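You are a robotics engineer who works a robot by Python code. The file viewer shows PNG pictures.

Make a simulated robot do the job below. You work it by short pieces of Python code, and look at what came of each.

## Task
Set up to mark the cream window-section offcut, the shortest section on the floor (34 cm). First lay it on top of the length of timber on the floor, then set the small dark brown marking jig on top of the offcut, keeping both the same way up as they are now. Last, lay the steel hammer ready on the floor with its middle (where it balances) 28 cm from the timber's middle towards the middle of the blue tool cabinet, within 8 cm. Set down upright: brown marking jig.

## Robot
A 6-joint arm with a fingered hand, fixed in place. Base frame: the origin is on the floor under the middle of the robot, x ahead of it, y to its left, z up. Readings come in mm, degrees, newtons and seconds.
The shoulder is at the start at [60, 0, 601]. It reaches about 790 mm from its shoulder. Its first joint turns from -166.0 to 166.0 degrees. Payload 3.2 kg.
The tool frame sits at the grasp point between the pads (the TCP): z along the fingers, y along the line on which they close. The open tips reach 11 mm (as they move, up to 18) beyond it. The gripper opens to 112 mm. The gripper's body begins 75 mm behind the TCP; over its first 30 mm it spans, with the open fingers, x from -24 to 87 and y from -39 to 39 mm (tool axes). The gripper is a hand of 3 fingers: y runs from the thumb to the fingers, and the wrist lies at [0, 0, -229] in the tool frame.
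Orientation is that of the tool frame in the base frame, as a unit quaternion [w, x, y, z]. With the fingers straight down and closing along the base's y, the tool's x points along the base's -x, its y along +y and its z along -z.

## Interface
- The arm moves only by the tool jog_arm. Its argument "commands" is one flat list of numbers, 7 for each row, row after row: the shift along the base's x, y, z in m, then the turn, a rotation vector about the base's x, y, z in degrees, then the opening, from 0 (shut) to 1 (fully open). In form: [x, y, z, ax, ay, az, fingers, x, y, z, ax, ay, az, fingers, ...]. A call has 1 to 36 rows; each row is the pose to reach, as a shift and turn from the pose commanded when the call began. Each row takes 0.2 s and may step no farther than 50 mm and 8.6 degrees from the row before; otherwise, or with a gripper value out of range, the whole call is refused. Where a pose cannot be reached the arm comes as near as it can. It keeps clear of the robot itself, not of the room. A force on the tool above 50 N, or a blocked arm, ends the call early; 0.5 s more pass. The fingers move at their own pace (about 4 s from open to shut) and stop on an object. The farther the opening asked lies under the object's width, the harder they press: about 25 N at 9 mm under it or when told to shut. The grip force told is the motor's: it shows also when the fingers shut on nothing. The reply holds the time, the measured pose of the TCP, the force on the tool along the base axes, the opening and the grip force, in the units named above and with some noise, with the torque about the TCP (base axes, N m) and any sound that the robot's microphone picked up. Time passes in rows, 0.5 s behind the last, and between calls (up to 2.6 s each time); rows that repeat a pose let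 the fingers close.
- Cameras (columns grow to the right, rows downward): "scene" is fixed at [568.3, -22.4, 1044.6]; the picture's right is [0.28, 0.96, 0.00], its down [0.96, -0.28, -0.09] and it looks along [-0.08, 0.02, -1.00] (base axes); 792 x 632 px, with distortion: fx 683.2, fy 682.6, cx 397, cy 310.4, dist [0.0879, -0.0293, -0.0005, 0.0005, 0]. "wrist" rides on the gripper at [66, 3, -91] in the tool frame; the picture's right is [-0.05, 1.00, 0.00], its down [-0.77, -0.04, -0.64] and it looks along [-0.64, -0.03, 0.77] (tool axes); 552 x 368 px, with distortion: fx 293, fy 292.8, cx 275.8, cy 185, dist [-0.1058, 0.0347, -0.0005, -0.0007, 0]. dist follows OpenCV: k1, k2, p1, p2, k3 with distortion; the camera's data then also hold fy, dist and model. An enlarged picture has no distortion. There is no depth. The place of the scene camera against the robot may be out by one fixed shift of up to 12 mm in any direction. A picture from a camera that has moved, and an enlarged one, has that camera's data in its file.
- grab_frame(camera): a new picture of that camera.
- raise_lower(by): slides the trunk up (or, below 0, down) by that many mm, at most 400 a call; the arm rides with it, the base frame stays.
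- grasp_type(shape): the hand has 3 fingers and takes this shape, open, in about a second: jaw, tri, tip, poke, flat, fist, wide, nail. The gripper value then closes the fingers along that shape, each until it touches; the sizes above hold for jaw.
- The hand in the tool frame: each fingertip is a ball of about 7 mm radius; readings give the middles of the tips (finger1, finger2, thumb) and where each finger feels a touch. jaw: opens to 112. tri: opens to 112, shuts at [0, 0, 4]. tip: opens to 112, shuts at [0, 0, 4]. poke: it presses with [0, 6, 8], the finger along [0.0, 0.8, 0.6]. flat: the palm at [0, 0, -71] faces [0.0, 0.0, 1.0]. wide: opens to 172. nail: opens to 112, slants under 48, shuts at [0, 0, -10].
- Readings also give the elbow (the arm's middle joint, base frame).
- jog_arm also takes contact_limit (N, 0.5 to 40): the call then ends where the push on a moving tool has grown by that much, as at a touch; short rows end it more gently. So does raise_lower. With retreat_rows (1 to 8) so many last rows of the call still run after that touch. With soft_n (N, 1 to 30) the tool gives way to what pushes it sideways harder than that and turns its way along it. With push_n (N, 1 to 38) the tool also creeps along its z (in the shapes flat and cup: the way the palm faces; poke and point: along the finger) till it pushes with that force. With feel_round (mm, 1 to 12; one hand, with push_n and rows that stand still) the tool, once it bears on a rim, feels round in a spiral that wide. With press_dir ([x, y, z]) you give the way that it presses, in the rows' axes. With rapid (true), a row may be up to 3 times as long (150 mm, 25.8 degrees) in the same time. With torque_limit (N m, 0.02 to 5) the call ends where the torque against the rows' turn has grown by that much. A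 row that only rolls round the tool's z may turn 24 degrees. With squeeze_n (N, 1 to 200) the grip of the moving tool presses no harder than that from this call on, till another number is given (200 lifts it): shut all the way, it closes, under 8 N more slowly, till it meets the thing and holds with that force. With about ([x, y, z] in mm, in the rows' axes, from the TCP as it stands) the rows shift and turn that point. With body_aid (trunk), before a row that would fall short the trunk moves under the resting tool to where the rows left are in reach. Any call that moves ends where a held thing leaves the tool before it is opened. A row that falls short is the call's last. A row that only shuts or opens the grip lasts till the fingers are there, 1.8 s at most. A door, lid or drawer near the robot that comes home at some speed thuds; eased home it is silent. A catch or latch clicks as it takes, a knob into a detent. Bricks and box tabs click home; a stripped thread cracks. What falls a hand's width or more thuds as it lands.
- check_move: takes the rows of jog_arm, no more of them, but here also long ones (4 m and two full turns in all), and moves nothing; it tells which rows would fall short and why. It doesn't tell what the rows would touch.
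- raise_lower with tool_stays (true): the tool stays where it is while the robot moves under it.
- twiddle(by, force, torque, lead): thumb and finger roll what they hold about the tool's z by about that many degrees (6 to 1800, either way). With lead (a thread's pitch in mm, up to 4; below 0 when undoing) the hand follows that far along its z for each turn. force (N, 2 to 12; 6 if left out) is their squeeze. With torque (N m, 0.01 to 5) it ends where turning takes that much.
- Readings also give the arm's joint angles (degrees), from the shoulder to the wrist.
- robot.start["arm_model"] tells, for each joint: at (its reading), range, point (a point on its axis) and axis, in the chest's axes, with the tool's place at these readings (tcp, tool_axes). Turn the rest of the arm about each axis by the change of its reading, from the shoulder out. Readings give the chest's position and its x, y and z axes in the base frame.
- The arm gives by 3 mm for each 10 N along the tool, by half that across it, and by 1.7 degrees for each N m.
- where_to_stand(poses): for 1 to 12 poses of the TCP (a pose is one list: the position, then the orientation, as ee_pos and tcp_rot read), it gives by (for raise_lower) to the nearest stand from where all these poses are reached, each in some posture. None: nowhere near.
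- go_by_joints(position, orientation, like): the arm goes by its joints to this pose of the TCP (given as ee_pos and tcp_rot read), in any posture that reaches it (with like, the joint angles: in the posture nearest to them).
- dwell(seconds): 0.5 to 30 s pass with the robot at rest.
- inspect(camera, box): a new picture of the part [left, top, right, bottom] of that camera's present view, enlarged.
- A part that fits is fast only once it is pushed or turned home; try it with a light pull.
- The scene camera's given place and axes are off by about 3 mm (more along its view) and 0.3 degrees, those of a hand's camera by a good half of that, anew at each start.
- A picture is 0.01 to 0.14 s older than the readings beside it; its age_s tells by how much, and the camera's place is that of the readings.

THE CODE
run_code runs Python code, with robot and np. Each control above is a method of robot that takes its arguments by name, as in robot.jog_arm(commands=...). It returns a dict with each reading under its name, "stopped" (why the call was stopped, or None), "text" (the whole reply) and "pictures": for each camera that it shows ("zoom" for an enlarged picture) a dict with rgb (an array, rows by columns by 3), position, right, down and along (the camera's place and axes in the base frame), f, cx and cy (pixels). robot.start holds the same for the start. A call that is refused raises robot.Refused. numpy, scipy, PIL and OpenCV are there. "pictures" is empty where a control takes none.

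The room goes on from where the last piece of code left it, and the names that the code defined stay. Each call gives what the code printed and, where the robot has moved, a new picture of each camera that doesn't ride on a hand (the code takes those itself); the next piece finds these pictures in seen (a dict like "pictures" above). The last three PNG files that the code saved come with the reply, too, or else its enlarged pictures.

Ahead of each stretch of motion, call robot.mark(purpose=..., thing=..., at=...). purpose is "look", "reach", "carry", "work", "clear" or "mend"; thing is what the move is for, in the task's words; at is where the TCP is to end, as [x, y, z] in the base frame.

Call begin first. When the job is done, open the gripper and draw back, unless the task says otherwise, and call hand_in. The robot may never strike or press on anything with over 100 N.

Request:
begin()

```text
The code runs in /workdir/runs/start0.
clock: 0.0
ee_pos: [333.3, -190.8, 267.6]
tcp_rot: [0.0, 0.0, 1.0, 0.0]
wrist_force: [0.4, 0.3, 0.6]
moment: [0.02, 0.03, -0.01]
finger_gap: 112.1
gripper_force: 0.0
shape: jaw
fingertips: [[10.1, 62.5, 5.2], [-9.9, 62.6, 5.0], [0.1, -63.1, 4.5]]
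joint angles: [34.9, 53.6, 0.0, 117.3, -2.6, 10.6, -127.7]
elbow: [274.0, -146.5, 748.1]
trunk travel left (down, up): [-84.0, 506.0]
chest position: [0.7, -0.4, 601.2]
chest axes: [[1.0, 0.0, 0.0], [0.0, 1.0, 0.0], [0.0, 0.0, 1.0]]
at 0 s; pictures: scene
```

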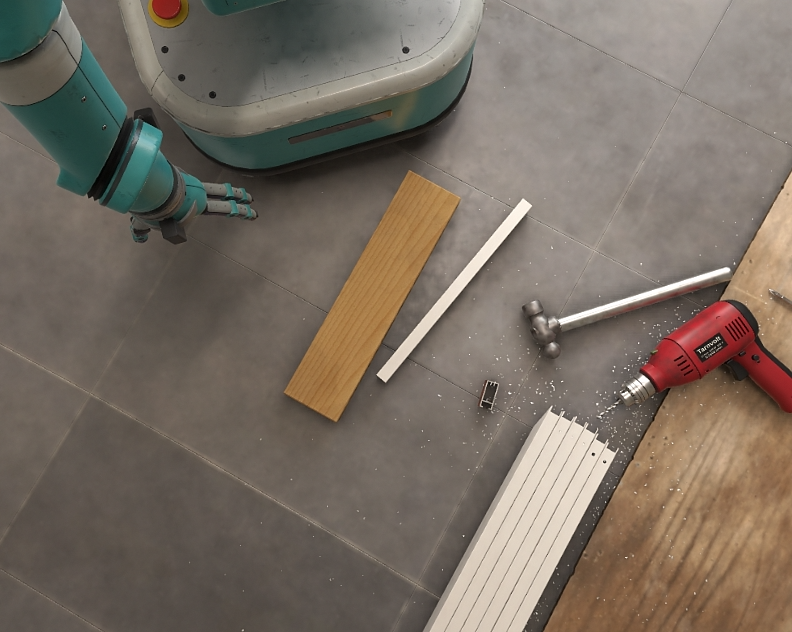

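```python
print(robot.start.keys())
print({k:v for k,v in robot.start.items() if k not in('pictures','text')})
for k,p in robot.start['pictures'].items(): print(k,{a:b for a,b in p.items() if a!='rgb'})
from PIL import Image
def save(p,n): Image.fromarray(np.asarray(p['rgb']).astype('uint8')).save(n)
r=robot.grab_frame(camera='wrist'); W0=r['pictures']['wrist']; save(W0,'w0.png'); print({a:b for a,b in W0.items() if a!='rgb'})
r=robot.inspect(camera='scene',box=[450,360,530,430]); Zj=r['pictures']['zoom']; save(Zj,'zj.png'); print({a:b for a,b in Zj.items() if a!='rgb'},Zj['rgb'].shape)
r=robot.inspect(camera='scene',box=[260,150,600,440]); Zt=r['pictures']['zoom']; save(Zt,'zt.png'); print({a:b for a,b in Zt.items() if a!='rgb'},Zt['rgb'].shape)
```

```text
dict_keys(['stopped', 'text', 'clock', 'ee_pos', 'tcp_rot', 'wrist_force', 'moment', 'finger_gap', 'gripper_force', 'shape', 'fingertips', 'joint angles', 'elbow', 'trunk travel left (down, up)', 'chest position', 'chest axes', 'pictures', 'arm_model'])
{'stopped': None, 'clock': 0.0, 'ee_pos': [333.3, -190.8, 267.6], 'tcp_rot': [0.0, 0.0, 1.0, 0.0], 'wrist_force': [0.4, 0.3, 0.6], 'moment': [0.02, 0.03, -0.01], 'finger_gap': 112.1, 'gripper_force': 0.0, 'shape': 'jaw', 'fingertips': [[10.1, 62.5, 5.2], [-9.9, 62.6, 5.0], [0.1, -63.1, 4.5]], 'joint angles': [34.9, 53.6, 0.0, 117.3, -2.6, 10.6, -127.7], 'elbow': [274.0, -146.5, 748.1], 'trunk travel left (down, up)': [-84.0, 506.0], 'chest position': [0.7, -0.4, 601.2], 'chest axes': [[1.0, 0.0, 0.0], [0.0, 1.0, 0.0], [0.0, 0.0, 1.0]], 'arm_model': {'at': [34.94, 53.55, 0.0, 117.27, -2.56, 10.56, -127.67], 'range': [[-164.0, 164.0], [-84.0, 118.0], [0.0, 0.0], [2.0, 147.0], [-164.0, 164.0], [-164.0, 164.0], [-172.0, 172.0]], 'point': [[60.0, 0.0, -152.2], [60.0, 0.0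, 0.1], [118.5, -40.9, 52.8], [271.6, -147.8, 148.5], [309.9, -174.6, 71.4], [333.2, -190.8, -104.0], [333.2, -190.9, -174.0]], 'axis': [[0.0, 0.0, -1.0], [0.5727, 0.8197, 0.0], [0.0, 0.0, 0.0], [0.5727, 0.8197, 0.0], [0.1308, -0.0914, -0.9872], [0.5296, 0.6853, -0.4999], [0.0007, -0.0002, -1.0]], 'slides': [False, False, False, False, False, False, False], 'tcp': [333.3, -190.9, -332.7], 'tool_axes': [[-1.0, 0.0, -0.0007], [0.0, 1.0, -0.0002], [0.0007, -0.0002, -1.0]]}}
scene {'position': array([ 568.3,  -22.4, 1044.6]), 'right': array([0.2766, 0.961 , 0.    ]), 'down': array([ 0.9572, -0.2755, -0.0883]), 'along': array([-0.0848,  0.0244, -0.9961]), 'f': 683.2, 'cx': 397.0, 'cy': 310.4, 'fy': 682.6, 'dist': array([ 0.0879, -0.0293, -0.0005,  0.0005,  0.    ]), 'model': 'radial', 'age_s': 0.046}
wrist {'position': array([ 265.3, -187.5,  360.2]), 'right': array([4.710e-02, 9.989e-01, 3.000e-04]), 'down': array([ 0.7704, -0.0365,  0.6365]), 'along': array([ 0.6358, -0.0297, -0.7712]), 'f': 293.0, 'cx': 275.8, 'cy': 185.0, 'fy': 292.8, 'dist': array([-0.1058,  0.0347, -0.0005, -0.0007,  0.    ]), 'model': 'radial', 'age_s': 0.017}
{'position': array([ 265.3, -187.5,  360.2]), 'right': array([4.710e-02, 9.989e-01, 3.000e-04]), 'down': array([ 0.7704, -0.0365,  0.6365]), 'along': array([ 0.6358, -0.0297, -0.7712]), 'f': 293.0, 'cx': 275.8, 'cy': 185.0, 'fy': 292.8, 'dist': array([-0.1058,  0.0347, -0.0005, -0.0007,  0.    ]), 'model': 'radial', 'age_s': 0.017}
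{'position': array([ 568.3,  -22.4, 1044.6]), 'right': array([0.2766, 0.961 , 0.    ]), 'down': array([ 0.9572, -0.2755, -0.0883]), 'along': array([-0.0848,  0.0244, -0.9961]), 'f': 6184.3, 'cx': -442.6, 'cy': -448.2, 'age_s': 0.046} (632, 792, 3)
{'position': array([ 568.3,  -22.4, 1044.6]), 'right': array([0.2766, 0.961 , 0.    ]), 'down': array([ 0.9572, -0.2755, -0.0883]), 'along': array([-0.0848,  0.0244, -0.9961]), 'f': 1495.1, 'cx': 324.9, 'cy': 349.3, 'age_s': 0.046} (632, 792, 3)
at 0 s; pictures: w0.png, zj.png, zt.png
```

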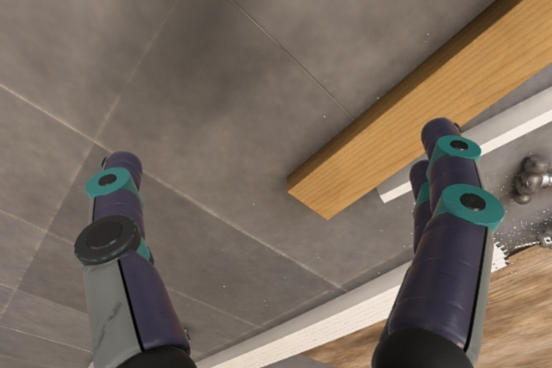

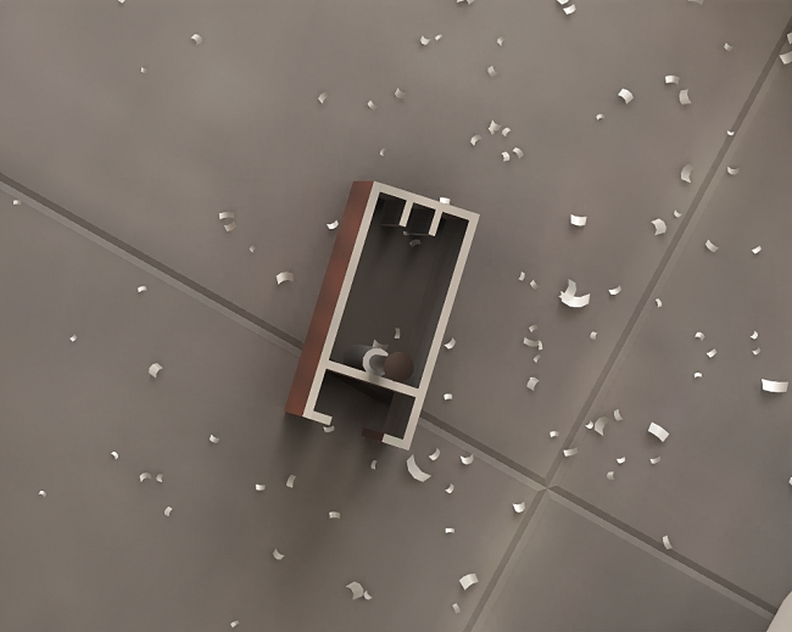

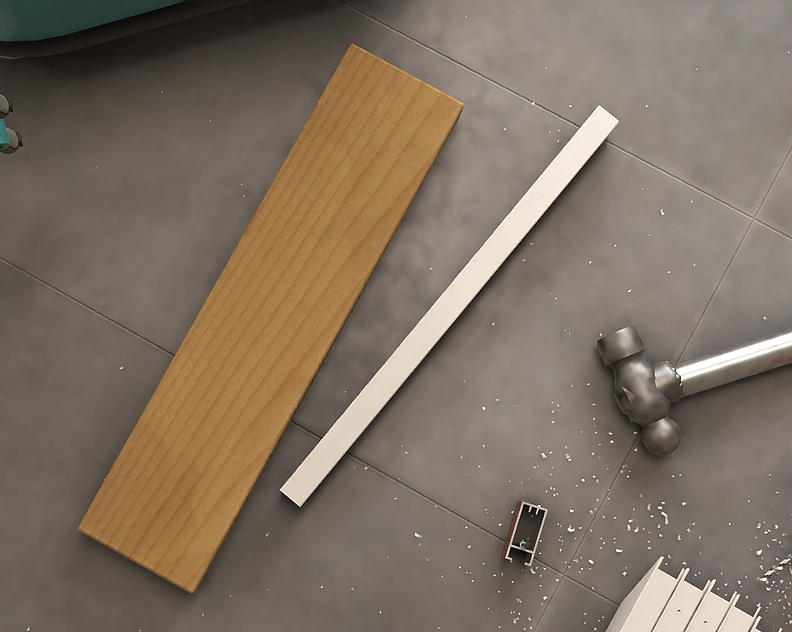

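```python
import cv2
from scipy.spatial.transform import Rotation as Ro
def ray(p,u,v):
    fx=p['f']; fy=p.get('fy',fx)
    K=np.array([[fx,0,p['cx']],[0,fy,p['cy']],[0,0,1.]])
    if p.get('dist') is not None:
        x,y=cv2.undistortPoints(np.array([[[u,v]]],float),K,np.array(p['dist'],float))[0,0]
    else: x,y=(u-p['cx'])/fx,(v-p['cy'])/fy
    d=np.array(p['right'])*x+np.array(p['down'])*y+np.array(p['along'])
    return np.array(p['position'],float),d/np.linalg.norm(d)
def bp(p,u,v,z=0):
    o,d=ray(p,u,v); return o+d*(z-o[2])/d[2]
def proj(p,X):
    X=np.atleast_2d(np.array(X,float))-np.array(p['position'])
    R=np.array([p['right'],p['down'],p['along']]); C=X@R.T
    fx=p['f']; fy=p.get('fy',fx)
    K=np.array([[fx,0,p['cx']],[0,fy,p['cy']],[0,0,1.]])
    d=np.array(p['dist'],float) if p.get('dist') is not None else np.zeros(5)
    return cv2.projectPoints(C,np.zeros(3),np.zeros(3),K,d)[0][:,0]
def tri(*obs):
    A=np.zeros((3,3));b=np.zeros(3);rs=[]
    for p,u,v in obs:
        o,d=ray(p,u,v);M=np.eye(3)-np.outer(d,d);A+=M;b+=M@o;rs.append((o,M))
    X=np.linalg.solve(A,b); return X,[round(float(np.linalg.norm(M@(X-o))),1) for o,M in rs]
np.set_printoptions(precision=1,suppress=True)
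S0=robot.start['pictures']['scene']
def zoom(cam,box,n=None):
    p=robot.inspect(camera=cam,box=box)['pictures']['zoom']
    if n: save(p,n)
    return p
Zh=zoom('scene',[510,220,750,410],'zh.png')
Zw1=zoom('wrist',[270,130,430,240],'zw1.png')
Zw2=zoom('wrist',[400,0,552,130],'zw2.png')
```

```text
at 0 s; pictures: zh.png, zw1.png, zw2.png
```

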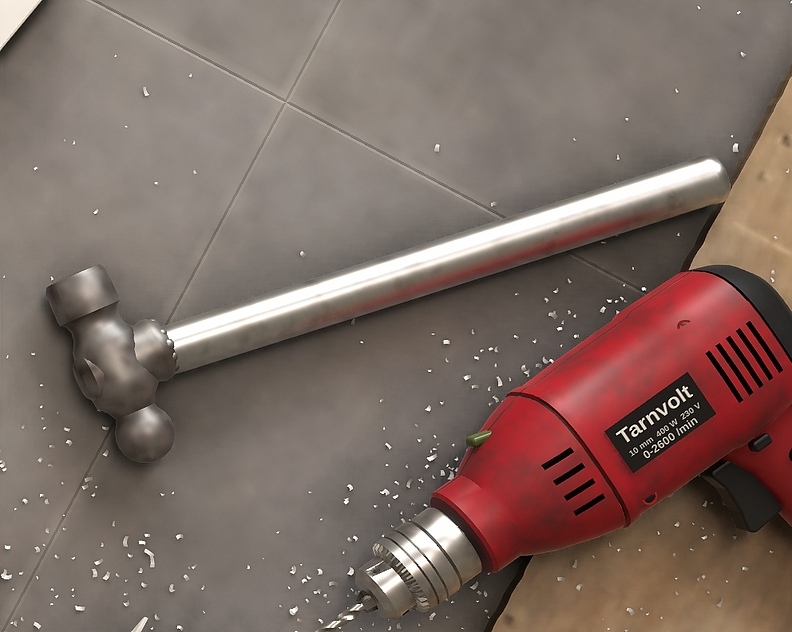

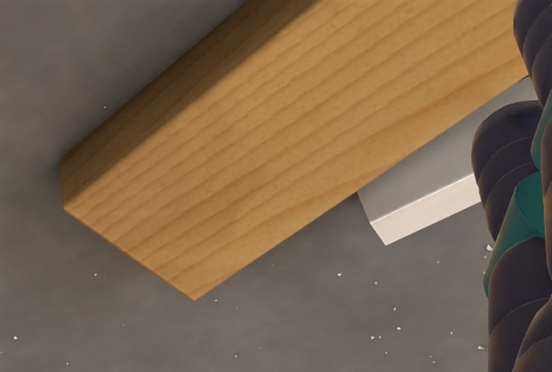

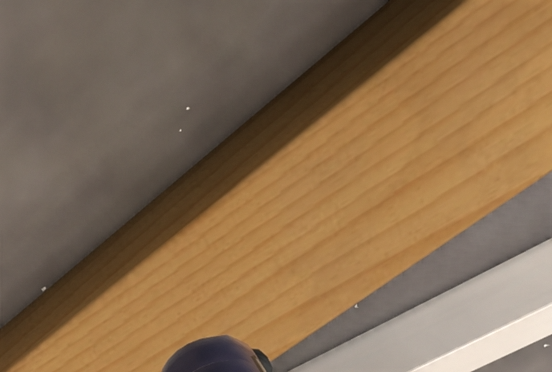

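```python
print('timber corner A top',tri((Zt,79,529),(Zw1,64,208)), 'bottom',bp(Zw1,61,158,0))
print('timber corner B top',tri((Zt,193,594),(Zw1,195,301)))
print('offcut top near',tri((Zt,280,490),(Zw1,371,223)))
print('offcut top far',tri((Zt,300,507),(Zw1,386,245)))
print('tile cross',tri((S0,92,394),(W0,97,141)), bp(S0,92,394),bp(W0,97,141))
for z in (30,35,40):
    T=[bp(Zt,u,v,z) for u,v in [(79,529),(193,594),(464,104),(352,43)]]
    O=[bp(Zt,u,v,z) for u,v in [(280,490),(300,507),(619,122),(599,105)]]
    print(z,np.array(T),np.linalg.norm(T[0]-T[1]),np.linalg.norm(T[1]-T[2]),np.mean(T,0))
    print(z,np.array(O),np.linalg.norm(O[0]-O[1]),np.linalg.norm(O[1]-O[2]),np.mean(O,0))
Zo1=zoom('scene',[360,345,420,395],'zo1.png')
Zo2=zoom('scene',[495,185,555,235],'zo2.png')
Zw3=zoom('wrist',[0,240,552,368],'zw3.png')
```

```text
timber corner A top (array([ 552.2, -186.6,   30.7]), [3.8, 3.8]) bottom [ 546.  -183.2    0. ]
timber corner B top (array([ 614.5, -123.9,   32.6]), [4.3, 4.3])
offcut top near (array([563.2, -48.8,  37. ]), [4.6, 4.6])
offcut top far (array([577.8, -39.1,  36.4]), [4.6, 4.6])
tile cross (array([ 473.9, -473.2,  -14.5]), [2.6, 2.6]) [ 474.  -469.6    0. ] [ 466.3 -459.4    0. ]
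30 [[ 552.9 -190.5   30. ]
 [ 616.  -128.3   30. ]
 [ 344.9  142.    30. ]
 [ 282.1   79.5   30. ]] 88.52931941161353 382.73888570022706 [449.  -24.3  30. ]
30 [[565.2 -53.1  30. ]
 [580.  -43.3  30. ]
 [386.7 241.2  30. ]
 [371.4 231.4  30. ]] 17.70746996371138 343.9245251086726 [475.8  94.1  30. ]
35 [[ 553.  -189.6   35. ]
 [ 615.7 -127.8   35. ]
 [ 346.   141.1   35. ]
 [ 283.5   79.    35. ]] 88.09304245807708 380.8527291572534 [449.6 -24.3  35. ]
35 [[565.3 -52.9  35. ]
 [579.9 -43.2  35. ]
 [387.6 239.9  35. ]
 [372.4 230.2  35. ]] 17.620206658153847 342.2296476933923 [476.3  93.5  35. ]
40 [[ 553.1 -188.8   40. ]
 [ 615.5 -127.3   40. ]
 [ 347.1  140.3   40. ]
 [ 284.9   78.5   40. ]] 87.65676550454067 378.96657261427964 [450.2 -24.3  40. ]
40 [[565.3 -52.8  40. ]
 [579.8 -43.   40. ]
 [388.5 238.6  40. ]
 [373.4 228.9  40. ]] 17.532943352596508 340.53477027811203 [476.7  92.9  40. ]
at 0 s; pictures: zo1.png, zo2.png, zw3.png
```

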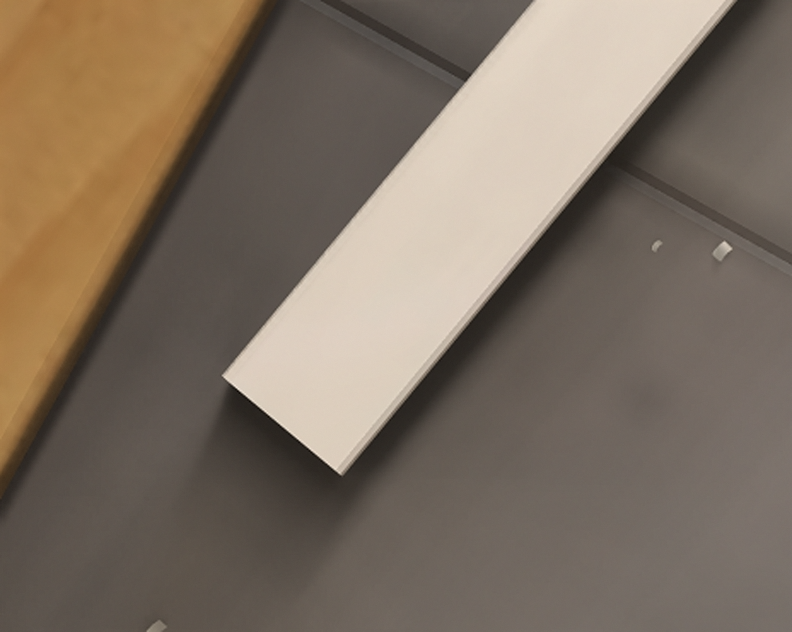

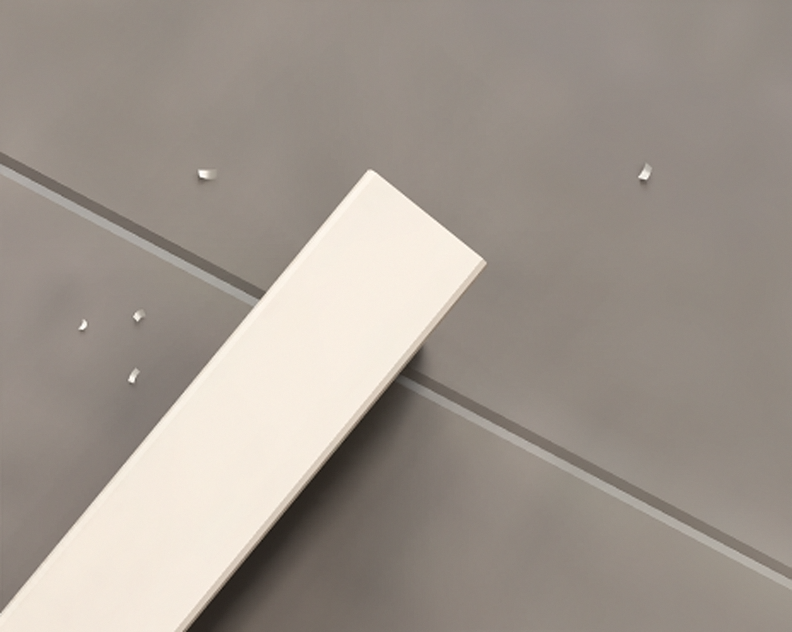

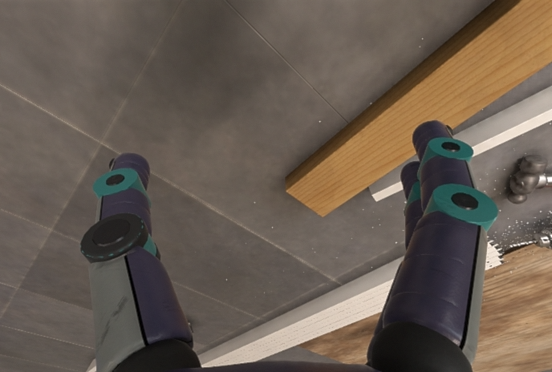

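```python
def ortho(p,x0,x1,y0,y1,z=0,res=1.0):
    xs=np.arange(x0,x1,res); ys=np.arange(y0,y1,res)
    X,Y=np.meshgrid(xs,ys,indexing='ij')
    P=np.stack([X.ravel(),Y.ravel(),np.full(X.size,float(z))],1)-np.array(p['position'])
    R=np.array([p['right'],p['down'],p['along']]); C=P@R.T
    x=C[:,0]/C[:,2]; y=C[:,1]/C[:,2]; bad=(C[:,2]<=0)|(x*x+y*y>2.0)
    if p.get('dist') is not None:
        k1,k2,p1,p2,k3=p['dist']; r2=x*x+y*y; f=1+k1*r2+k2*r2*r2+k3*r2**3
        x,y=x*f+2*p1*x*y+p2*(r2+2*x*x),y*f+p1*(r2+2*y*y)+2*p2*x*y
    u=x*p['f']+p['cx']; v=y*p.get('fy',p['f'])+p['cy']; u[bad]=-10
    return cv2.remap(np.asarray(p['rgb']).astype('uint8'),u.reshape(X.shape).astype('f4'),v.reshape(X.shape).astype('f4'),cv2.INTER_CUBIC)
Za=zoom('scene',[60,230,400,500]); Zb=zoom('wrist',[60,0,460,266])
a=ortho(Za,330,750,-520,-20); b=ortho(Zb,330,750,-520,-20)
Image.fromarray(np.hstack([a,b])).save('o.png')
Z1=zoom('wrist',[0,240,192,368],'zl.png'); Z2=zoom('wrist',[120,260,282,368],'zr.png')
```

```text
at 0 s; pictures: o.png, zl.png, zr.png
```

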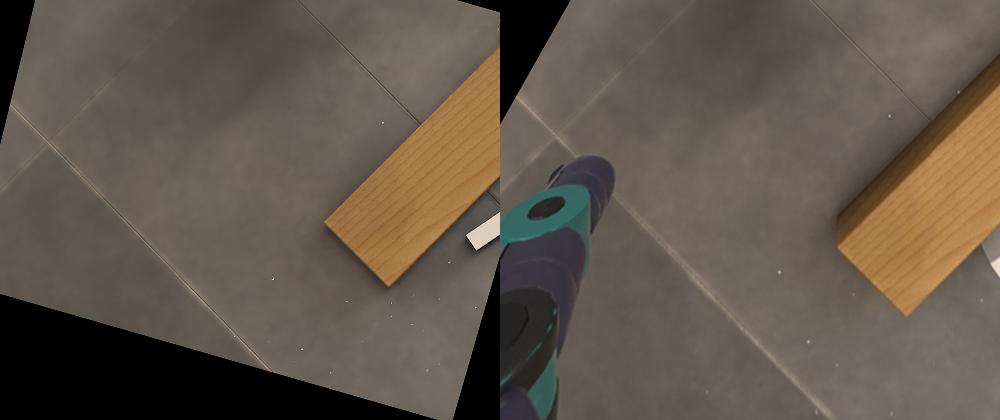

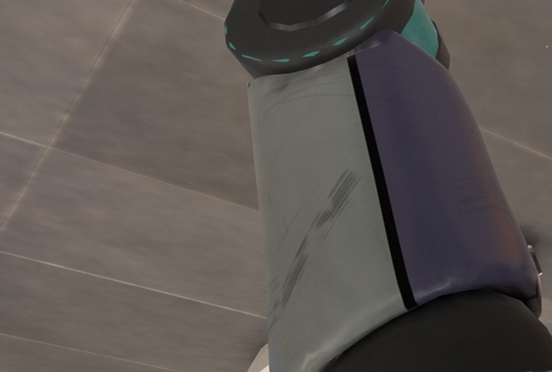

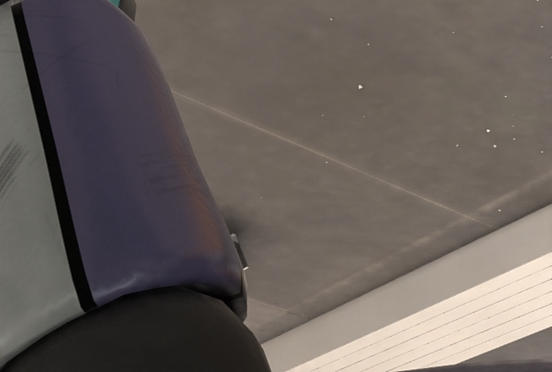

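```python
SH=np.array([-7,6.3,0.])
def fix(p):
    q=dict(p); q['position']=np.array([568.3,-22.4,1044.6])+SH; return q
print('thing behind thumb',bp(W0,187,330),proj(fix(S0),bp(W0,187,330)))
print('timber corner A top',tri((fix(Zt),79,529),(Zw1,64,208)), 'bottom',bp(Zw1,61,158,0))
print('timber corner B top',tri((fix(Zt),193,594),(Zw1,195,301)))
print('offcut top near',tri((fix(Zo1),222,376),(Zw1,371,223)))
print('offcut top far',tri((fix(Zo1),342,475),(Zw1,386,245)))
for z in (38,40,42):
    O=np.array([bp(fix(Zo1),222,376,z),bp(fix(Zo1),343,475,z),bp(fix(Zo2),487,263,z),bp(fix(Zo2),370,169,z)])
    print(z,O,np.linalg.norm(O[0]-O[1]),np.linalg.norm(O[1]-O[2]),O.mean(0))
for z in (20,25,30):
    J=np.array([bp(fix(Zj),u,v,z) for u,v in [(373,181),(480,214),(408,449),(302,416)]])
    print(z,J,np.linalg.norm(J[0]-J[1]),np.linalg.norm(J[1]-J[2]),J.mean(0))
print('jig bottom',bp(fix(Zj),353,182,0),bp(fix(Zj),285,412,0))
print('hammer',[bp(fix(Zh),u,v,15) for u,v in [(75,275),(150,462),(80,375),(175,347),(728,178)]])
Zj2=zoom('scene',[470,375,510,415],'zj2.png')
Zx=zoom('wrist',[170,315,215,345],'zx.png')
Zc=zoom('scene',[600,365,670,420],'zc.png')
```

```text
thing behind thumb [1087.8 -480.1    0. ] [[179.9 833.7]]
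timber corner A top (array([ 546. , -183. ,   36.4]), [0.1, 0.1]) bottom [ 546.  -183.2    0. ]
timber corner B top (array([ 608.5, -121. ,   36.7]), [0.3, 0.3])
offcut top near (array([558.1, -46.5,  40.3]), [0.3, 0.3])
offcut top far (array([573. , -36.5,  39.2]), [0.1, 0.1])
38 [[558.2 -46.8  38. ]
 [573.1 -36.5  38. ]
 [380.8 245.6  38. ]
 [366.1 235.7  38. ]] 18.074305366060916 341.45703125867726 [469.6  99.5  38. ]
40 [[558.3 -46.8  40. ]
 [573.1 -36.5  40. ]
 [381.1 245.1  40. ]
 [366.5 235.2  40. ]] 18.038393771850618 340.7785948762837 [469.7  99.3  40. ]
42 [[558.3 -46.7  42. ]
 [573.  -36.4  42. ]
 [381.5 244.6  42. ]
 [366.9 234.7  42. ]] 18.00248217764023 340.10015849389015 [469.9  99.   42. ]
20 [[611.3 109.4  20. ]
 [621.4 124.8  20. ]
 [654.8 102.3  20. ]
 [644.9  87.1  20. ]] 18.38088679634613 40.30768048073705 [633.1 105.9  20. ]
25 [[611.1 108.8  25. ]
 [621.1 124.1  25. ]
 [654.4 101.7  25. ]
 [644.5  86.6  25. ]] 18.291188929879468 40.11098088830716 [632.8 105.3  25. ]
30 [[610.8 108.2  30. ]
 [620.8 123.4  30. ]
 [653.9 101.2  30. ]
 [644.1  86.1  30. ]] 18.20149106341288 39.9142812958772 [632.4 104.7  30. ]
jig bottom [611.5 108.6   0. ] [645.1  86.6   0. ]
hammer [array([518.1, 205.9,  15. ]), array([608.3, 213.6,  15. ]), array([562.1, 194.8,  15. ]), array([561.9, 239.8,  15. ]), array([557.9, 504.6,  15. ])]
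at 0 s; pictures: zj2.png, zx.png, zc.png
```

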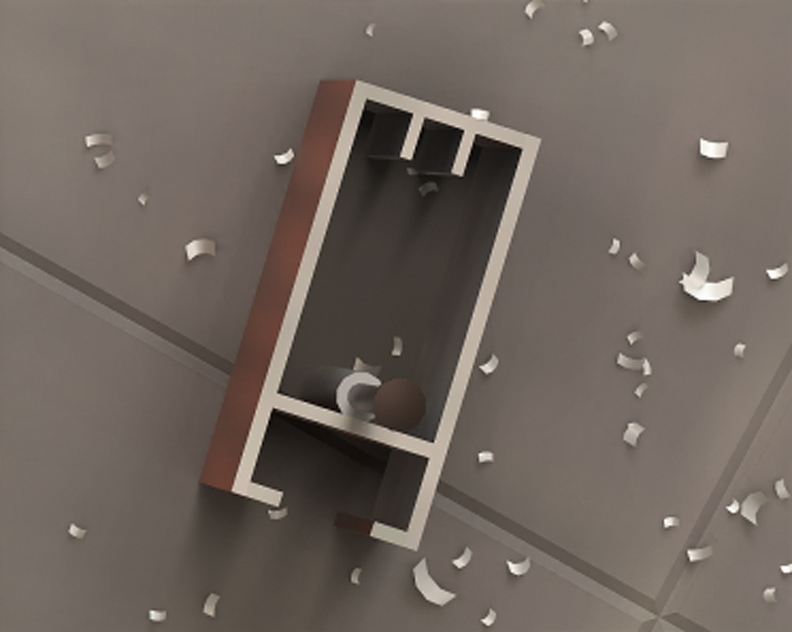

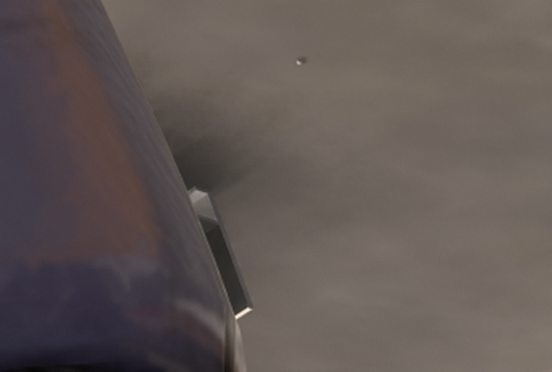

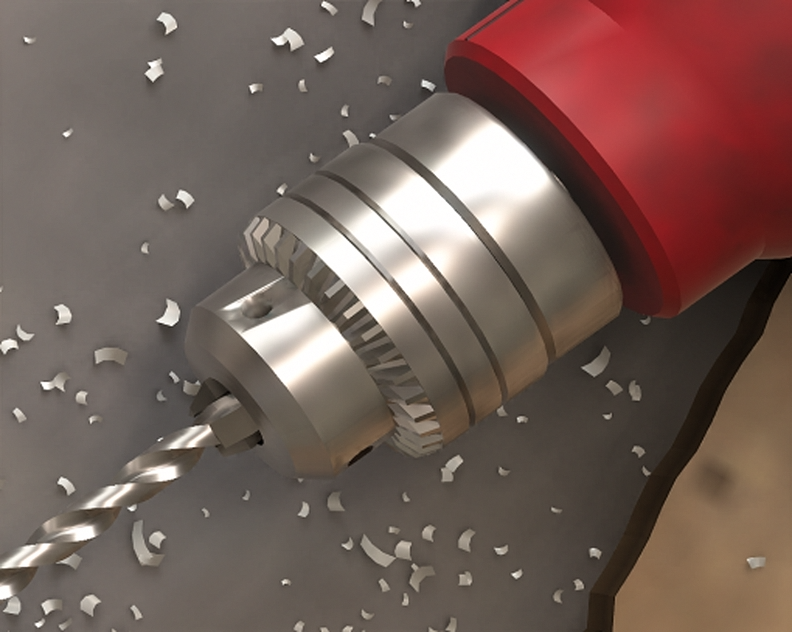

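```python
def chroma(p,g=8):
    a=np.asarray(p['rgb']).astype('uint8'); lab=cv2.cvtColor(a.astype('f4')/255,cv2.COLOR_RGB2Lab)
    ab=cv2.GaussianBlur(lab[...,1:],(0,0),3); m=np.median(ab.reshape(-1,2),0)
    lab[...,1:]=(ab-m)*g; lab[...,0]=lab[...,0]*0.7+25
    return (np.clip(cv2.cvtColor(lab,cv2.COLOR_Lab2RGB),0,1)*255).astype('uint8')
Zq=zoom('scene',[505,295,595,365],'zq.png'); Image.fromarray(chroma(Zq)).save('c1.png'); Image.fromarray(chroma(S0,10)).save('c2.png')
```

```text
at 0 s; pictures: zq.png, c1.png, c2.png
```

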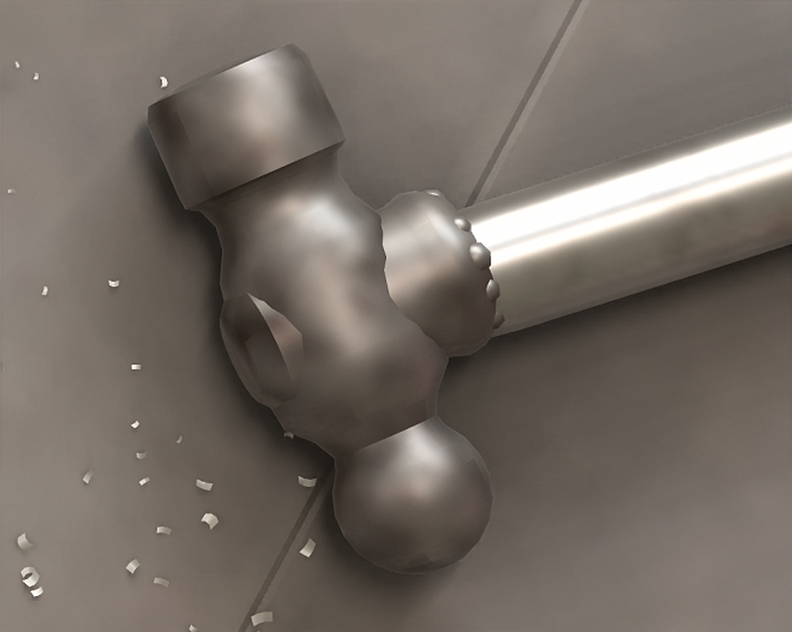

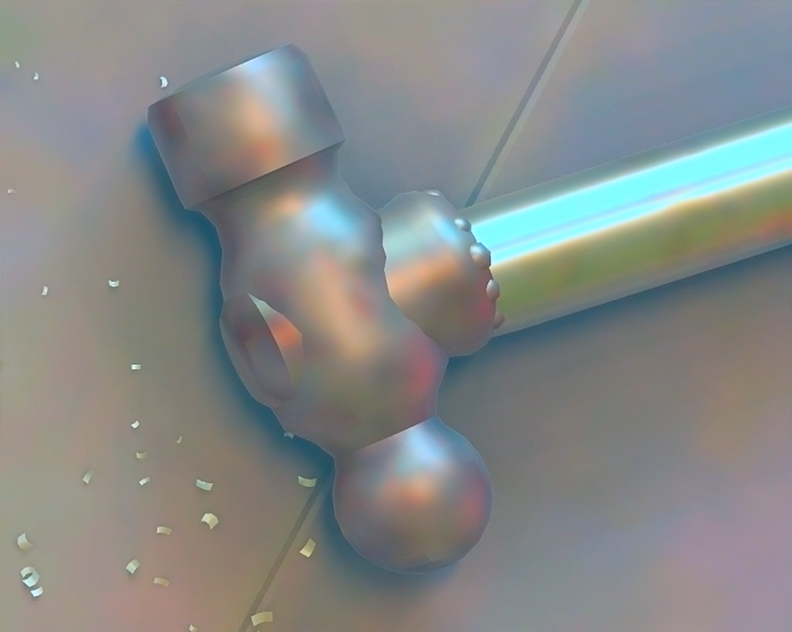

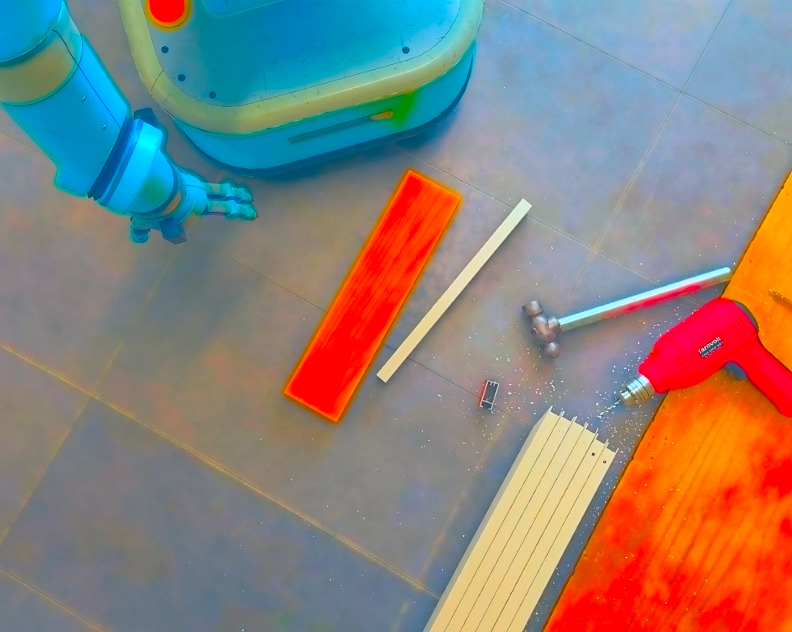

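```python
from scipy.interpolate import PchipInterpolator
from scipy.optimize import least_squares
AM=robot.start['arm_model']
R0=Ro.from_quat([0,1,0,0])
def ori(psi,tilt=0): return Ro.from_euler('z',psi,degrees=True)*Ro.from_euler('y',-tilt,degrees=True)*R0
def q2r(q): return Ro.from_quat([q[1],q[2],q[3],q[0]])
def fk(q,chest=(0,0,600.5)):
    R=np.eye(3);t=np.zeros(3)
    for i in range(7):
        ax=np.array(AM['axis'][i])
        if not ax.any(): continue
        Ri=Ro.from_rotvec(ax/np.linalg.norm(ax)*np.radians(q[i]-AM['at'][i])).as_matrix(); p=np.array(AM['point'][i])
        t=t+R@(p-Ri@p); R=R@Ri
    return R@np.array(AM['tcp'])+t+np.array(chest), Ro.from_matrix(R@np.array(AM['tool_axes']).T)
def ik(P,R,q0,chest=(0,0,600.5)):
    def f(q):
        p,r=fk(q,chest); return np.r_[p-P,(r*R.inv()).as_rotvec()*300,(q-q0)*1e-3]
    s=least_squares(f,np.array(q0,float)); return s.x,np.linalg.norm(s.fun[:6])
ST=dict(p=np.array(robot.start['ee_pos']),psi=0.,tilt=0.,g=1.,last=robot.start)
def plan(wps,v=38,w=6.5,nmin=3):
    """wps: [x,y,z,psi,tilt,grip]; smooth path, eased at both ends"""
    A=np.array([[*ST['p'],ST['psi'],ST['tilt'],ST['g']]]+[list(x) for x in wps],float)
    d=np.diff(A,axis=0); vv=np.broadcast_to(v,(len(d),))
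    L=np.maximum(np.maximum(np.linalg.norm(d[:,:3],axis=1)/vv,np.hypot(d[:,3],d[:,4])/w),0.3)
    s=np.r_[0,np.cumsum(L)]; f=PchipInterpolator(s,A)
    n=max(nmin,int(np.ceil(s[-1]))+2)
    while True:
        sp=np.minimum(np.minimum(np.arange(1,n+1),np.arange(n,0,-1))/2.5,1); T=f(np.cumsum(sp)/sp.sum()*s[-1])
        D=np.diff(np.vstack([A[0],T]),axis=0)
        if np.linalg.norm(D[:,:3],axis=1).max()<49 and np.hypot(D[:,3],D[:,4]).max()<8.4: return T
        n+=1
def rows(T):
    Rc=ori(ST['psi'],ST['tilt']); out=[]
    for t in T: out+= [*((t[:3]-ST['p'])/1000),*(ori(t[3],t[4])*Rc.inv()).as_rotvec(degrees=True),float(np.clip(t[5],0,1))]
    return [float(x) for x in out]
def show(r):
    print({k:r.get(k) for k in r if k not in('text','pictures','chest axes','elbow')})
def run(T,**kw):
    T=np.atleast_2d(np.array(T,float))
    r=robot.jog_arm(commands=rows(T),**kw); t=T[-1]
    ST.update(p=t[:3].copy(),psi=t[3],tilt=t[4],g=t[5],last=r)
    if r['stopped']: ST['p']=np.array(r['ee_pos'],float); print('STOPPED',r['text'])
    else: show(r)
    return r
def sim(T,every=1):
    q=np.array(ST['last']['joint angles'],float); ch=(0,0,ST['last']['chest position'][2])
    for i,t in enumerate(T):
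        q,e=ik(t[:3],ori(t[3],t[4]),q,ch)
        if i%every==0 or i==len(T)-1: print(t,q,round(e,1))
T=plan([[440,-40,250,-56,28,1],[469.7,99.3,110,-55.75,0,.45],[469.7,99.3,24,-55.75,0,.4]]); sim(T)
print(robot.check_move(commands=rows(T))['text'])
```

```text
[ 337.5 -188.2  267.6   -2.8    2.3    1. ] [  35.    53.4   -0.   118.6   10.2    7.  -135.8] 0.0
[ 345.9 -182.5  267.5   -8.3    6.6    1. ] [  34.5   53.1    0.   121.5  100.1    3.4 -217.9] 0.0
[ 355.9 -174.4  267.1  -14.9   11.3    1. ] [  32.8   53.2   -0.   124.7  155.4   10.8 -268.7] 0.0
[ 365.6 -165.5  266.6  -21.2   15.2    1. ] [  29.9   53.7   -0.   127.2  167.1   18.7 -275.2] 0.0
[ 375.  -155.6  265.9  -27.2   18.5    1. ] [  26.1   54.5   -0.   128.9  174.5   25.3 -276.2] 0.0
[ 383.9 -145.   264.9  -32.7   21.1    1. ] [  21.5   55.4   -0.   129.6  181.5   30.2 -275.5] 0.0
[ 392.4 -133.7  263.8  -37.8   23.3    1. ] [  16.7   56.3   -0.   129.4  188.8   33.2 -274.2] 0.0
[ 400.5 -121.7  262.4  -42.4   24.9    1. ] [  11.9   57.2   -0.   128.4  196.6   34.5 -273.2] 0.0
[ 408.3 -109.1  260.9  -46.4   26.1    1. ] [   7.4   58.    -0.   126.7  204.8   34.6 -272.9] 0.0
[415.5 -95.9 259.1 -49.7  26.9   1. ] [   3.3   58.7   -0.   124.6  213.3   34.  -273.7] 0.0
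[422.4 -82.3 257.1 -52.4  27.5   1. ] [  -0.3   59.5   -0.   122.2  221.7   33.1 -275.6] 0.0
[428.8 -68.2 254.9 -54.4  27.8   1. ] [  -3.5   60.3   -0.   119.8  229.5   32.3 -278.1] 0.0
[434.8 -53.8 252.5 -55.6  28.    1. ] [  -6.3   61.1   -0.   117.4  236.5   31.6 -281. ] 0.0
[440.3 -39.1 249.8 -56.   28.    1. ] [  -8.8   61.8   -0.   115.2  242.2   31.1 -283.9] 0.0
[445.8 -20.4 242.8 -56.   26.4   1. ] [ -11.    63.    -0.   112.1  249.4   28.7 -288.1] 0.0
[451.5   3.3 229.  -56.   22.4   0.9] [ -12.4   65.1   -0.   107.3  261.3   24.  -296.4] 0.0
[456.9  29.3 210.1 -55.9  17.1   0.8] [ -13.3   68.3   -0.   101.   280.5   19.1 -312.4] 0.0
[461.8  54.7 187.6 -55.9  11.2   0.7] [ -13.7   72.6   -0.    93.6  308.5   16.6 -338.6] 0.0
[465.8  76.7 162.8 -55.8   5.9   0.6] [ -13.7   77.8   -0.    85.4  334.8   18.2 -365.2] 0.0
[468.6  92.4 137.3 -55.8   1.8   0.5] [ -13.7   83.5    0.    77.2  349.2   21.7 -381.1] 0.0
[469.7  99.2 112.7 -55.8   0.    0.5] [ -13.6   88.9    0.    70.2  353.8   24.2 -386.7] 0.0
[469.7  99.3  87.7 -55.8   0.    0.4] [ -13.6   94.1    0.    63.9  353.6   25.4 -387. ] 0.0
[469.7  99.3  59.8 -55.8   0.    0.4] [ -13.6  100.6    0.    55.4  353.    27.7 -387.7] 0.0
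[469.7  99.3  36.1 -55.8   0.    0.4] [ -13.6  107.     0.    46.   352.    31.2 -388.6] 0.0
[469.7  99.3  24.  -55.8   0.    0.4] [ -13.6  110.9    0.    39.8  351.3   34.  -389.3] 0.0
would fall short: row 2, 3, 4, 5, 6, 7, 8, 9, 10, 11, 12, 13, 14, 20, 21, 22, 23, 24, 25 (row 2: joint 6 at its end (1 is at the shoulder); short by 3.0 mm and 2.0 degrees; another posture of the arm reaches the last pose; with body_aid the robot looks for a place from which the rows are in reach)
fingertips at the last pose, as now bent (base frame): [[515.0, 142.0, 20.0], [527.0, 126.0, 20.0], [418.0, 64.0, 21.0]]
at 0 s; pictures: scene
```

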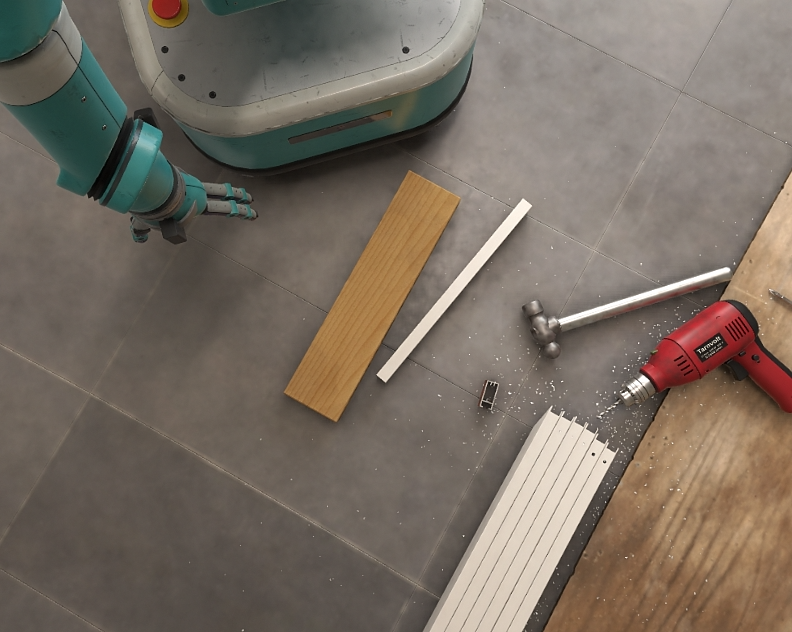

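```python
def r2q(R):
    x,y,z,w=R.as_quat(); return [float(w),float(x),float(y),float(z)]
def wts(P,R):
    r=robot.where_to_stand(poses=[[*map(float,P),*r2q(R)]]); return r
for psi,tilt in [(-33.7,0),(-33.7,40),(-22,45),(-20,45),(-18,45),(-16,45),(-14,42),(-10,40),(0,35)]:
    R=ori(psi,tilt); P=np.array([632.8,105.3,16])-R.apply([0,0,4]); Wp=P-R.apply([0,0,229])
    r=wts(P,R); print(psi,tilt,round(np.linalg.norm(Wp-[60,0,517]),1),r['text'][:200].replace('\n',' | '))
print(wts([469.7,99.3,28],ori(-55.75))['text'])
print(wts([443,-18,95],ori(-45,45))['text'])
```

```text
-33.7 0 641.1 by: None
-33.7 40 583.4 by: None
-22 45 563.4 by: None
-20 45 560.3 by: None
-18 45 557.3 by: None
-16 45 554.5 by: None
-14 42 552.8 by: None
-10 40 549.7 by: None
0 35 547.8 by: None
by: None
by: 0.0
at 0 s; pictures: scene
```

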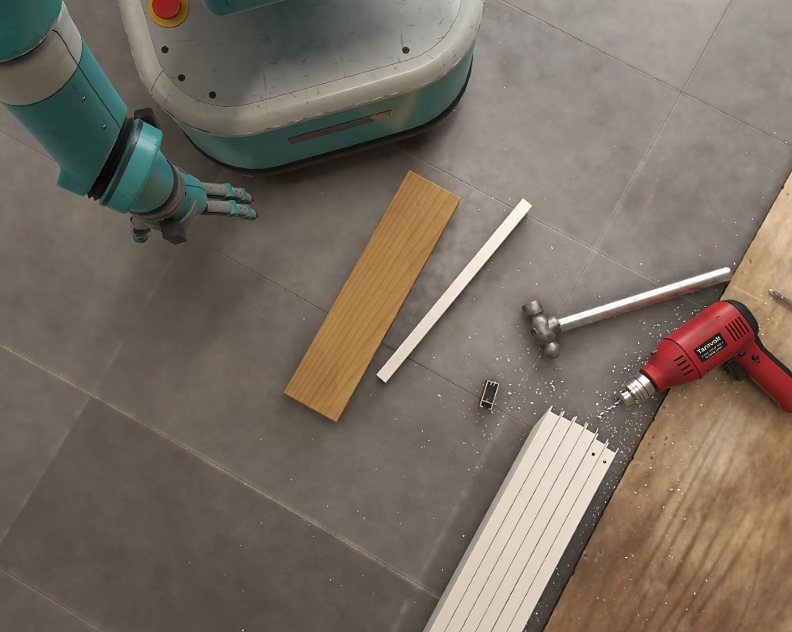

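```python
def chk(wps,**k):
    T=np.array(wps,float); r=robot.check_move(commands=rows(T)); print(T[-1],r['text']); return r
T=plan([[440,40,200,-50,0,.6],[469.7,99.3,110,-55.75,0,.45],[469.7,99.3,28,-55.75,0,.4]]); sim(T,3)
r=chk(T); print(r.keys())
chk([[469.7,99.3,110,-55.75,0,.45],[469.7,99.3,60,-55.75,0,.45]])
chk([[443,-18,150,-45,0,.45],[520,40,130,-40,40,.45],[600,105,80,-18,45,.45],[630,106,19,-18,45,.45]])
chk([[443,-18,150,-45,0,.45],[520,40,130,-40,40,.45],[600,105,80,-10,45,.45],[630,106,19,-5,45,.45]])
for z in (28,50,80,110): print(z,wts([469.7,99.3,z],ori(-55.75))['text'])
for z in (28,50,80,110): print(z,wts([630,106,z],ori(-10,45))['text'])
```

```text
[ 339.6 -176.8  267.4   -3.7    0.     1. ] [  32.3   53.6   -0.   117.8   -2.5    9.9 -121.1] 0.0
[380.5 -86.4 255.  -26.2   0.    0.8] [ 15.1  56.1  -0.  116.5  -2.2   8.6 -81. ] 0.0
[418.8  -4.1 224.7 -43.4   0.    0.7] [  0.6  63.2  -0.  106.7  -3.   11.8 -50.2] 0.0
[454.1  68.5 174.3 -53.    0.    0.5] [ -9.9  75.1  -0.   88.7  -4.7  18.7 -31.9] 0.0
[469.7  99.3  73.4 -55.8   0.    0.4] [-13.6  97.3  -0.   59.9  -6.7  26.4 -27.3] 0.0
[469.7  99.3  28.  -55.8   0.    0.4] [-13.6 109.5  -0.   42.   -8.4  33.  -29. ] 0.0
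[469.7  99.3  28.  -55.8   0.    0.4] every row is in reach
fingertips at the last pose, as now bent (base frame): [[515.0, 142.0, 24.0], [527.0, 126.0, 24.0], [418.0, 64.0, 25.0]]
dict_keys(['stopped', 'text', 'every row is in reach', 'fingertips at the last pose, as now bent (base frame)', 'pictures'])
[469.7  99.3  60.  -55.8   0.    0.5] every row is in reach
fingertips at the last pose, as now bent (base frame): [[515.0, 142.0, 56.0], [527.0, 126.0, 56.0], [418.0, 64.0, 57.0]]
[630.  106.   19.  -18.   45.    0.5] would fall short: row 4 (row 4: joint 2 at its end (1 is at the shoulder); short by 58.0 mm and 0.0 degrees; no clear posture reaches the last pose from here; with body_aid the robot looks for a place from which the rows are in reach)
fingertips at the last pose, as now bent (base frame): [[646.0, 166.0, 9.0], [659.0, 162.0, 23.0], [613.0, 45.0, 17.0]]
[630.  106.   19.   -5.   45.    0.5] would fall short: row 4 (row 4: joint 2 at its end (1 is at the shoulder); short by 46.0 mm and 4.0 degrees; no clear posture reaches the last pose from here; with body_aid the robot looks for a place from which the rows are in reach)
fingertips at the last pose, as now bent (base frame): [[632.0, 168.0, 9.0], [646.0, 167.0, 23.0], [627.0, 43.0, 17.0]]
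28 by: None
50 by: 0.0
80 by: 0.0
110 by: 0.0
28 by: None
50 by: None
80 by: None
110 by: None
at 0 s; pictures: scene
```

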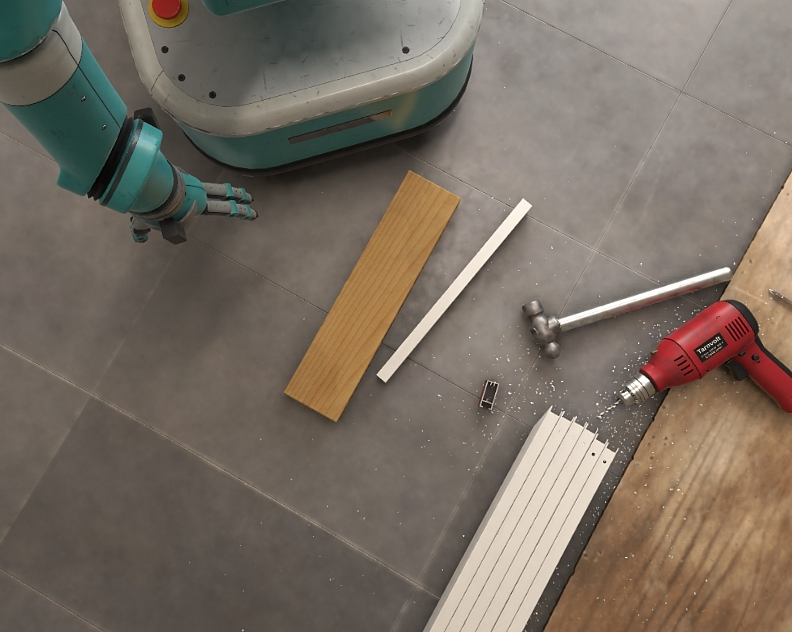

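```python
robot.mark(purpose='reach',thing='cream window-section offcut',at=[469.7,99.3,28])
r=run(plan([[469.7,99.3,195,-55.75,0,.45]]))
W1=robot.grab_frame(camera='wrist')['pictures']['wrist']; save(W1,'w1.png')
r=robot.raise_lower(by=-84); show(r); ST['last']=r
W2=robot.grab_frame(camera='wrist')['pictures']['wrist']; save(W2,'w2.png')
```

```text
{'stopped': None, 'clock': 2.7, 'ee_pos': [468.7, 100.3, 194.1], 'tcp_rot': [-0.002, 0.47, 0.883, -0.002], 'wrist_force': [-0.3, -0.4, 1.5], 'moment': [-0.01, -0.02, 0.01], 'finger_gap': 48.5, 'gripper_force': 0.1, 'shape': 'jaw', 'fingertips': [[9.3, 32.6, 4.9], [-9.9, 31.3, 4.9], [-0.2, -31.6, 3.2]], 'joint angles': [-13.8, 73.3, 0.0, 84.8, -6.5, 25.6, -26.7], "joints allow a turn about the tool's z of": [200.0, -140.0], 'trunk travel left (down, up)': [-84.0, 506.0], 'chest position': [0.7, -0.4, 601.2]}
{'stopped': None, 'clock': 4.4, 'ee_pos': [468.5, 100.6, 111.3], 'tcp_rot': [-0.001, 0.468, 0.884, -0.001], 'wrist_force': [0.2, 0.2, -0.4], 'moment': [0.03, 0.01, 0.0], 'finger_gap': 50.5, 'gripper_force': 0.1, 'shape': 'jaw', 'fingertips': [[9.7, 31.8, 4.1], [-10.6, 31.7, 3.4], [0.2, -32.8, 3.0]], 'joint angles': [-13.8, 73.4, 0.0, 84.9, -6.3, 25.4, -26.9], 'trunk travel left (down, up)': [0.0, 590.0], 'chest position': [-0.3, 0.9, 517.5]}
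at 4 s; pictures: scene, w1.png, w2.png
```

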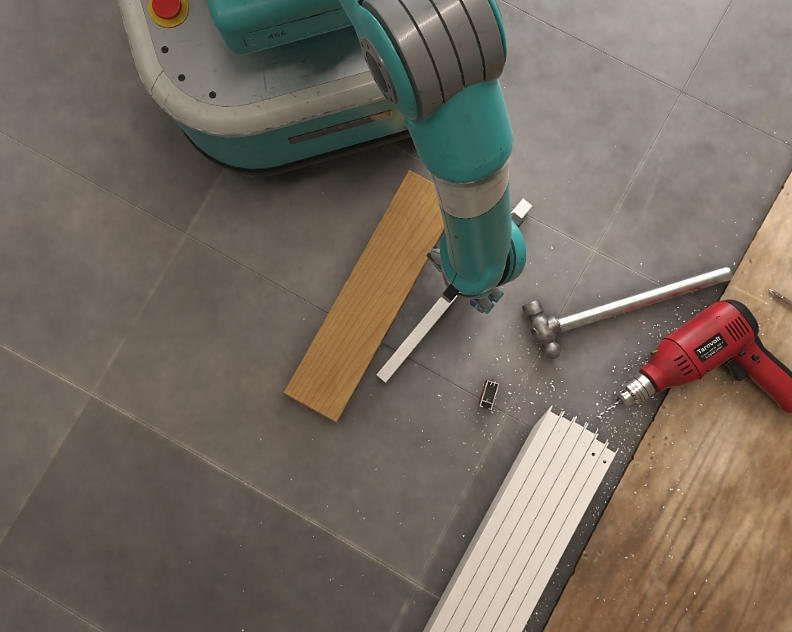

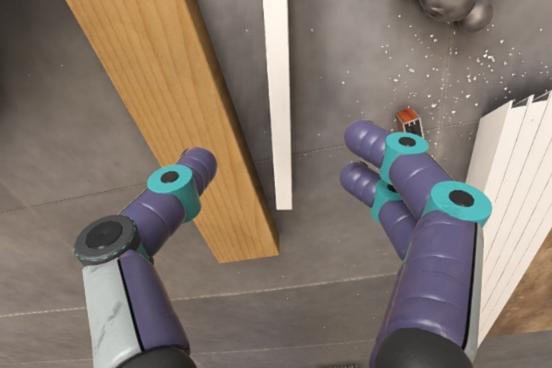

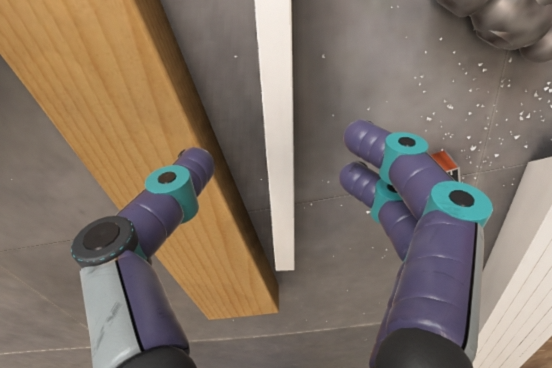

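```python
ST['p'][2]-=84
def overlay(p,polys,n,s=2):
    im=cv2.resize(np.asarray(p['rgb']).astype('uint8'),None,fx=s,fy=s,interpolation=cv2.INTER_CUBIC)
    for P in polys:
        P=np.array(P,float); Q=np.vstack([np.linspace(P[i],P[(i+1)%len(P)],60) for i in range(len(P))])
        C=(Q-p['position'])@np.array([p['right'],p['down'],p['along']]).T
        ok=(C[:,2]>0)&(np.hypot(C[:,0],C[:,1])<1.4*C[:,2])
        if ok.any():
            for u,v in proj(p,Q[ok]): cv2.circle(im,(int(round((u+.5)*s-.5)),int(round((v+.5)*s-.5))),1,(255,0,0),-1)
    Image.fromarray(im).save(n)
OFF=np.array([[558.3,-46.8,40],[573.1,-36.5,40],[381.1,245.1,40],[366.5,235.2,40]])
TIM=np.array([bp(fix(Zt),u,v,37) for u,v in [(79,529),(193,594),(464,104),(352,43)]]); print(TIM,TIM.mean(0))
overlay(W2,[OFF,TIM],'ov.png')
Zk=zoom('wrist',[400,130,490,190],'zk.png')
for psi,tilt in [(-22,45),(-18,45),(-14,42),(-10,40)]:
    R=ori(psi,tilt); P=np.array([632.8,105.3,16])-R.apply([0,0,4])
    chk([[443,-18,150,-45,0,.45],[520,40,130,-40,40,.45],[600,105,80,psi,tilt,.45],[*P,psi,tilt,.45]])
```

```text
[[ 546.  -183.    37. ]
 [ 608.6 -121.3   37. ]
 [ 339.5  147.1   37. ]
 [ 277.1   85.1   37. ]] [442.8 -18.   37. ]
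[630.2 106.4  18.8 -22.   45.    0.5] every row is in reach
fingertips at the last pose, as now bent (base frame): [[637.0, 139.0, 9.0], [650.0, 134.0, 23.0], [619.0, 76.0, 17.0]]
[630.1 106.2  18.8 -18.   45.    0.5] every row is in reach
fingertips at the last pose, as now bent (base frame): [[635.0, 139.0, 9.0], [648.0, 135.0, 23.0], [621.0, 75.0, 17.0]]
[630.2 105.9  19.  -14.   42.    0.5] every row is in reach
fingertips at the last pose, as now bent (base frame): [[632.0, 139.0, 9.0], [647.0, 136.0, 23.0], [623.0, 75.0, 17.0]]
[630.3 105.7  19.1 -10.   40.    0.5] every row is in reach
fingertips at the last pose, as now bent (base frame): [[630.0, 139.0, 10.0], [645.0, 137.0, 23.0], [625.0, 74.0, 17.0]]
at 4 s; pictures: scene, ov.png, zk.png
```

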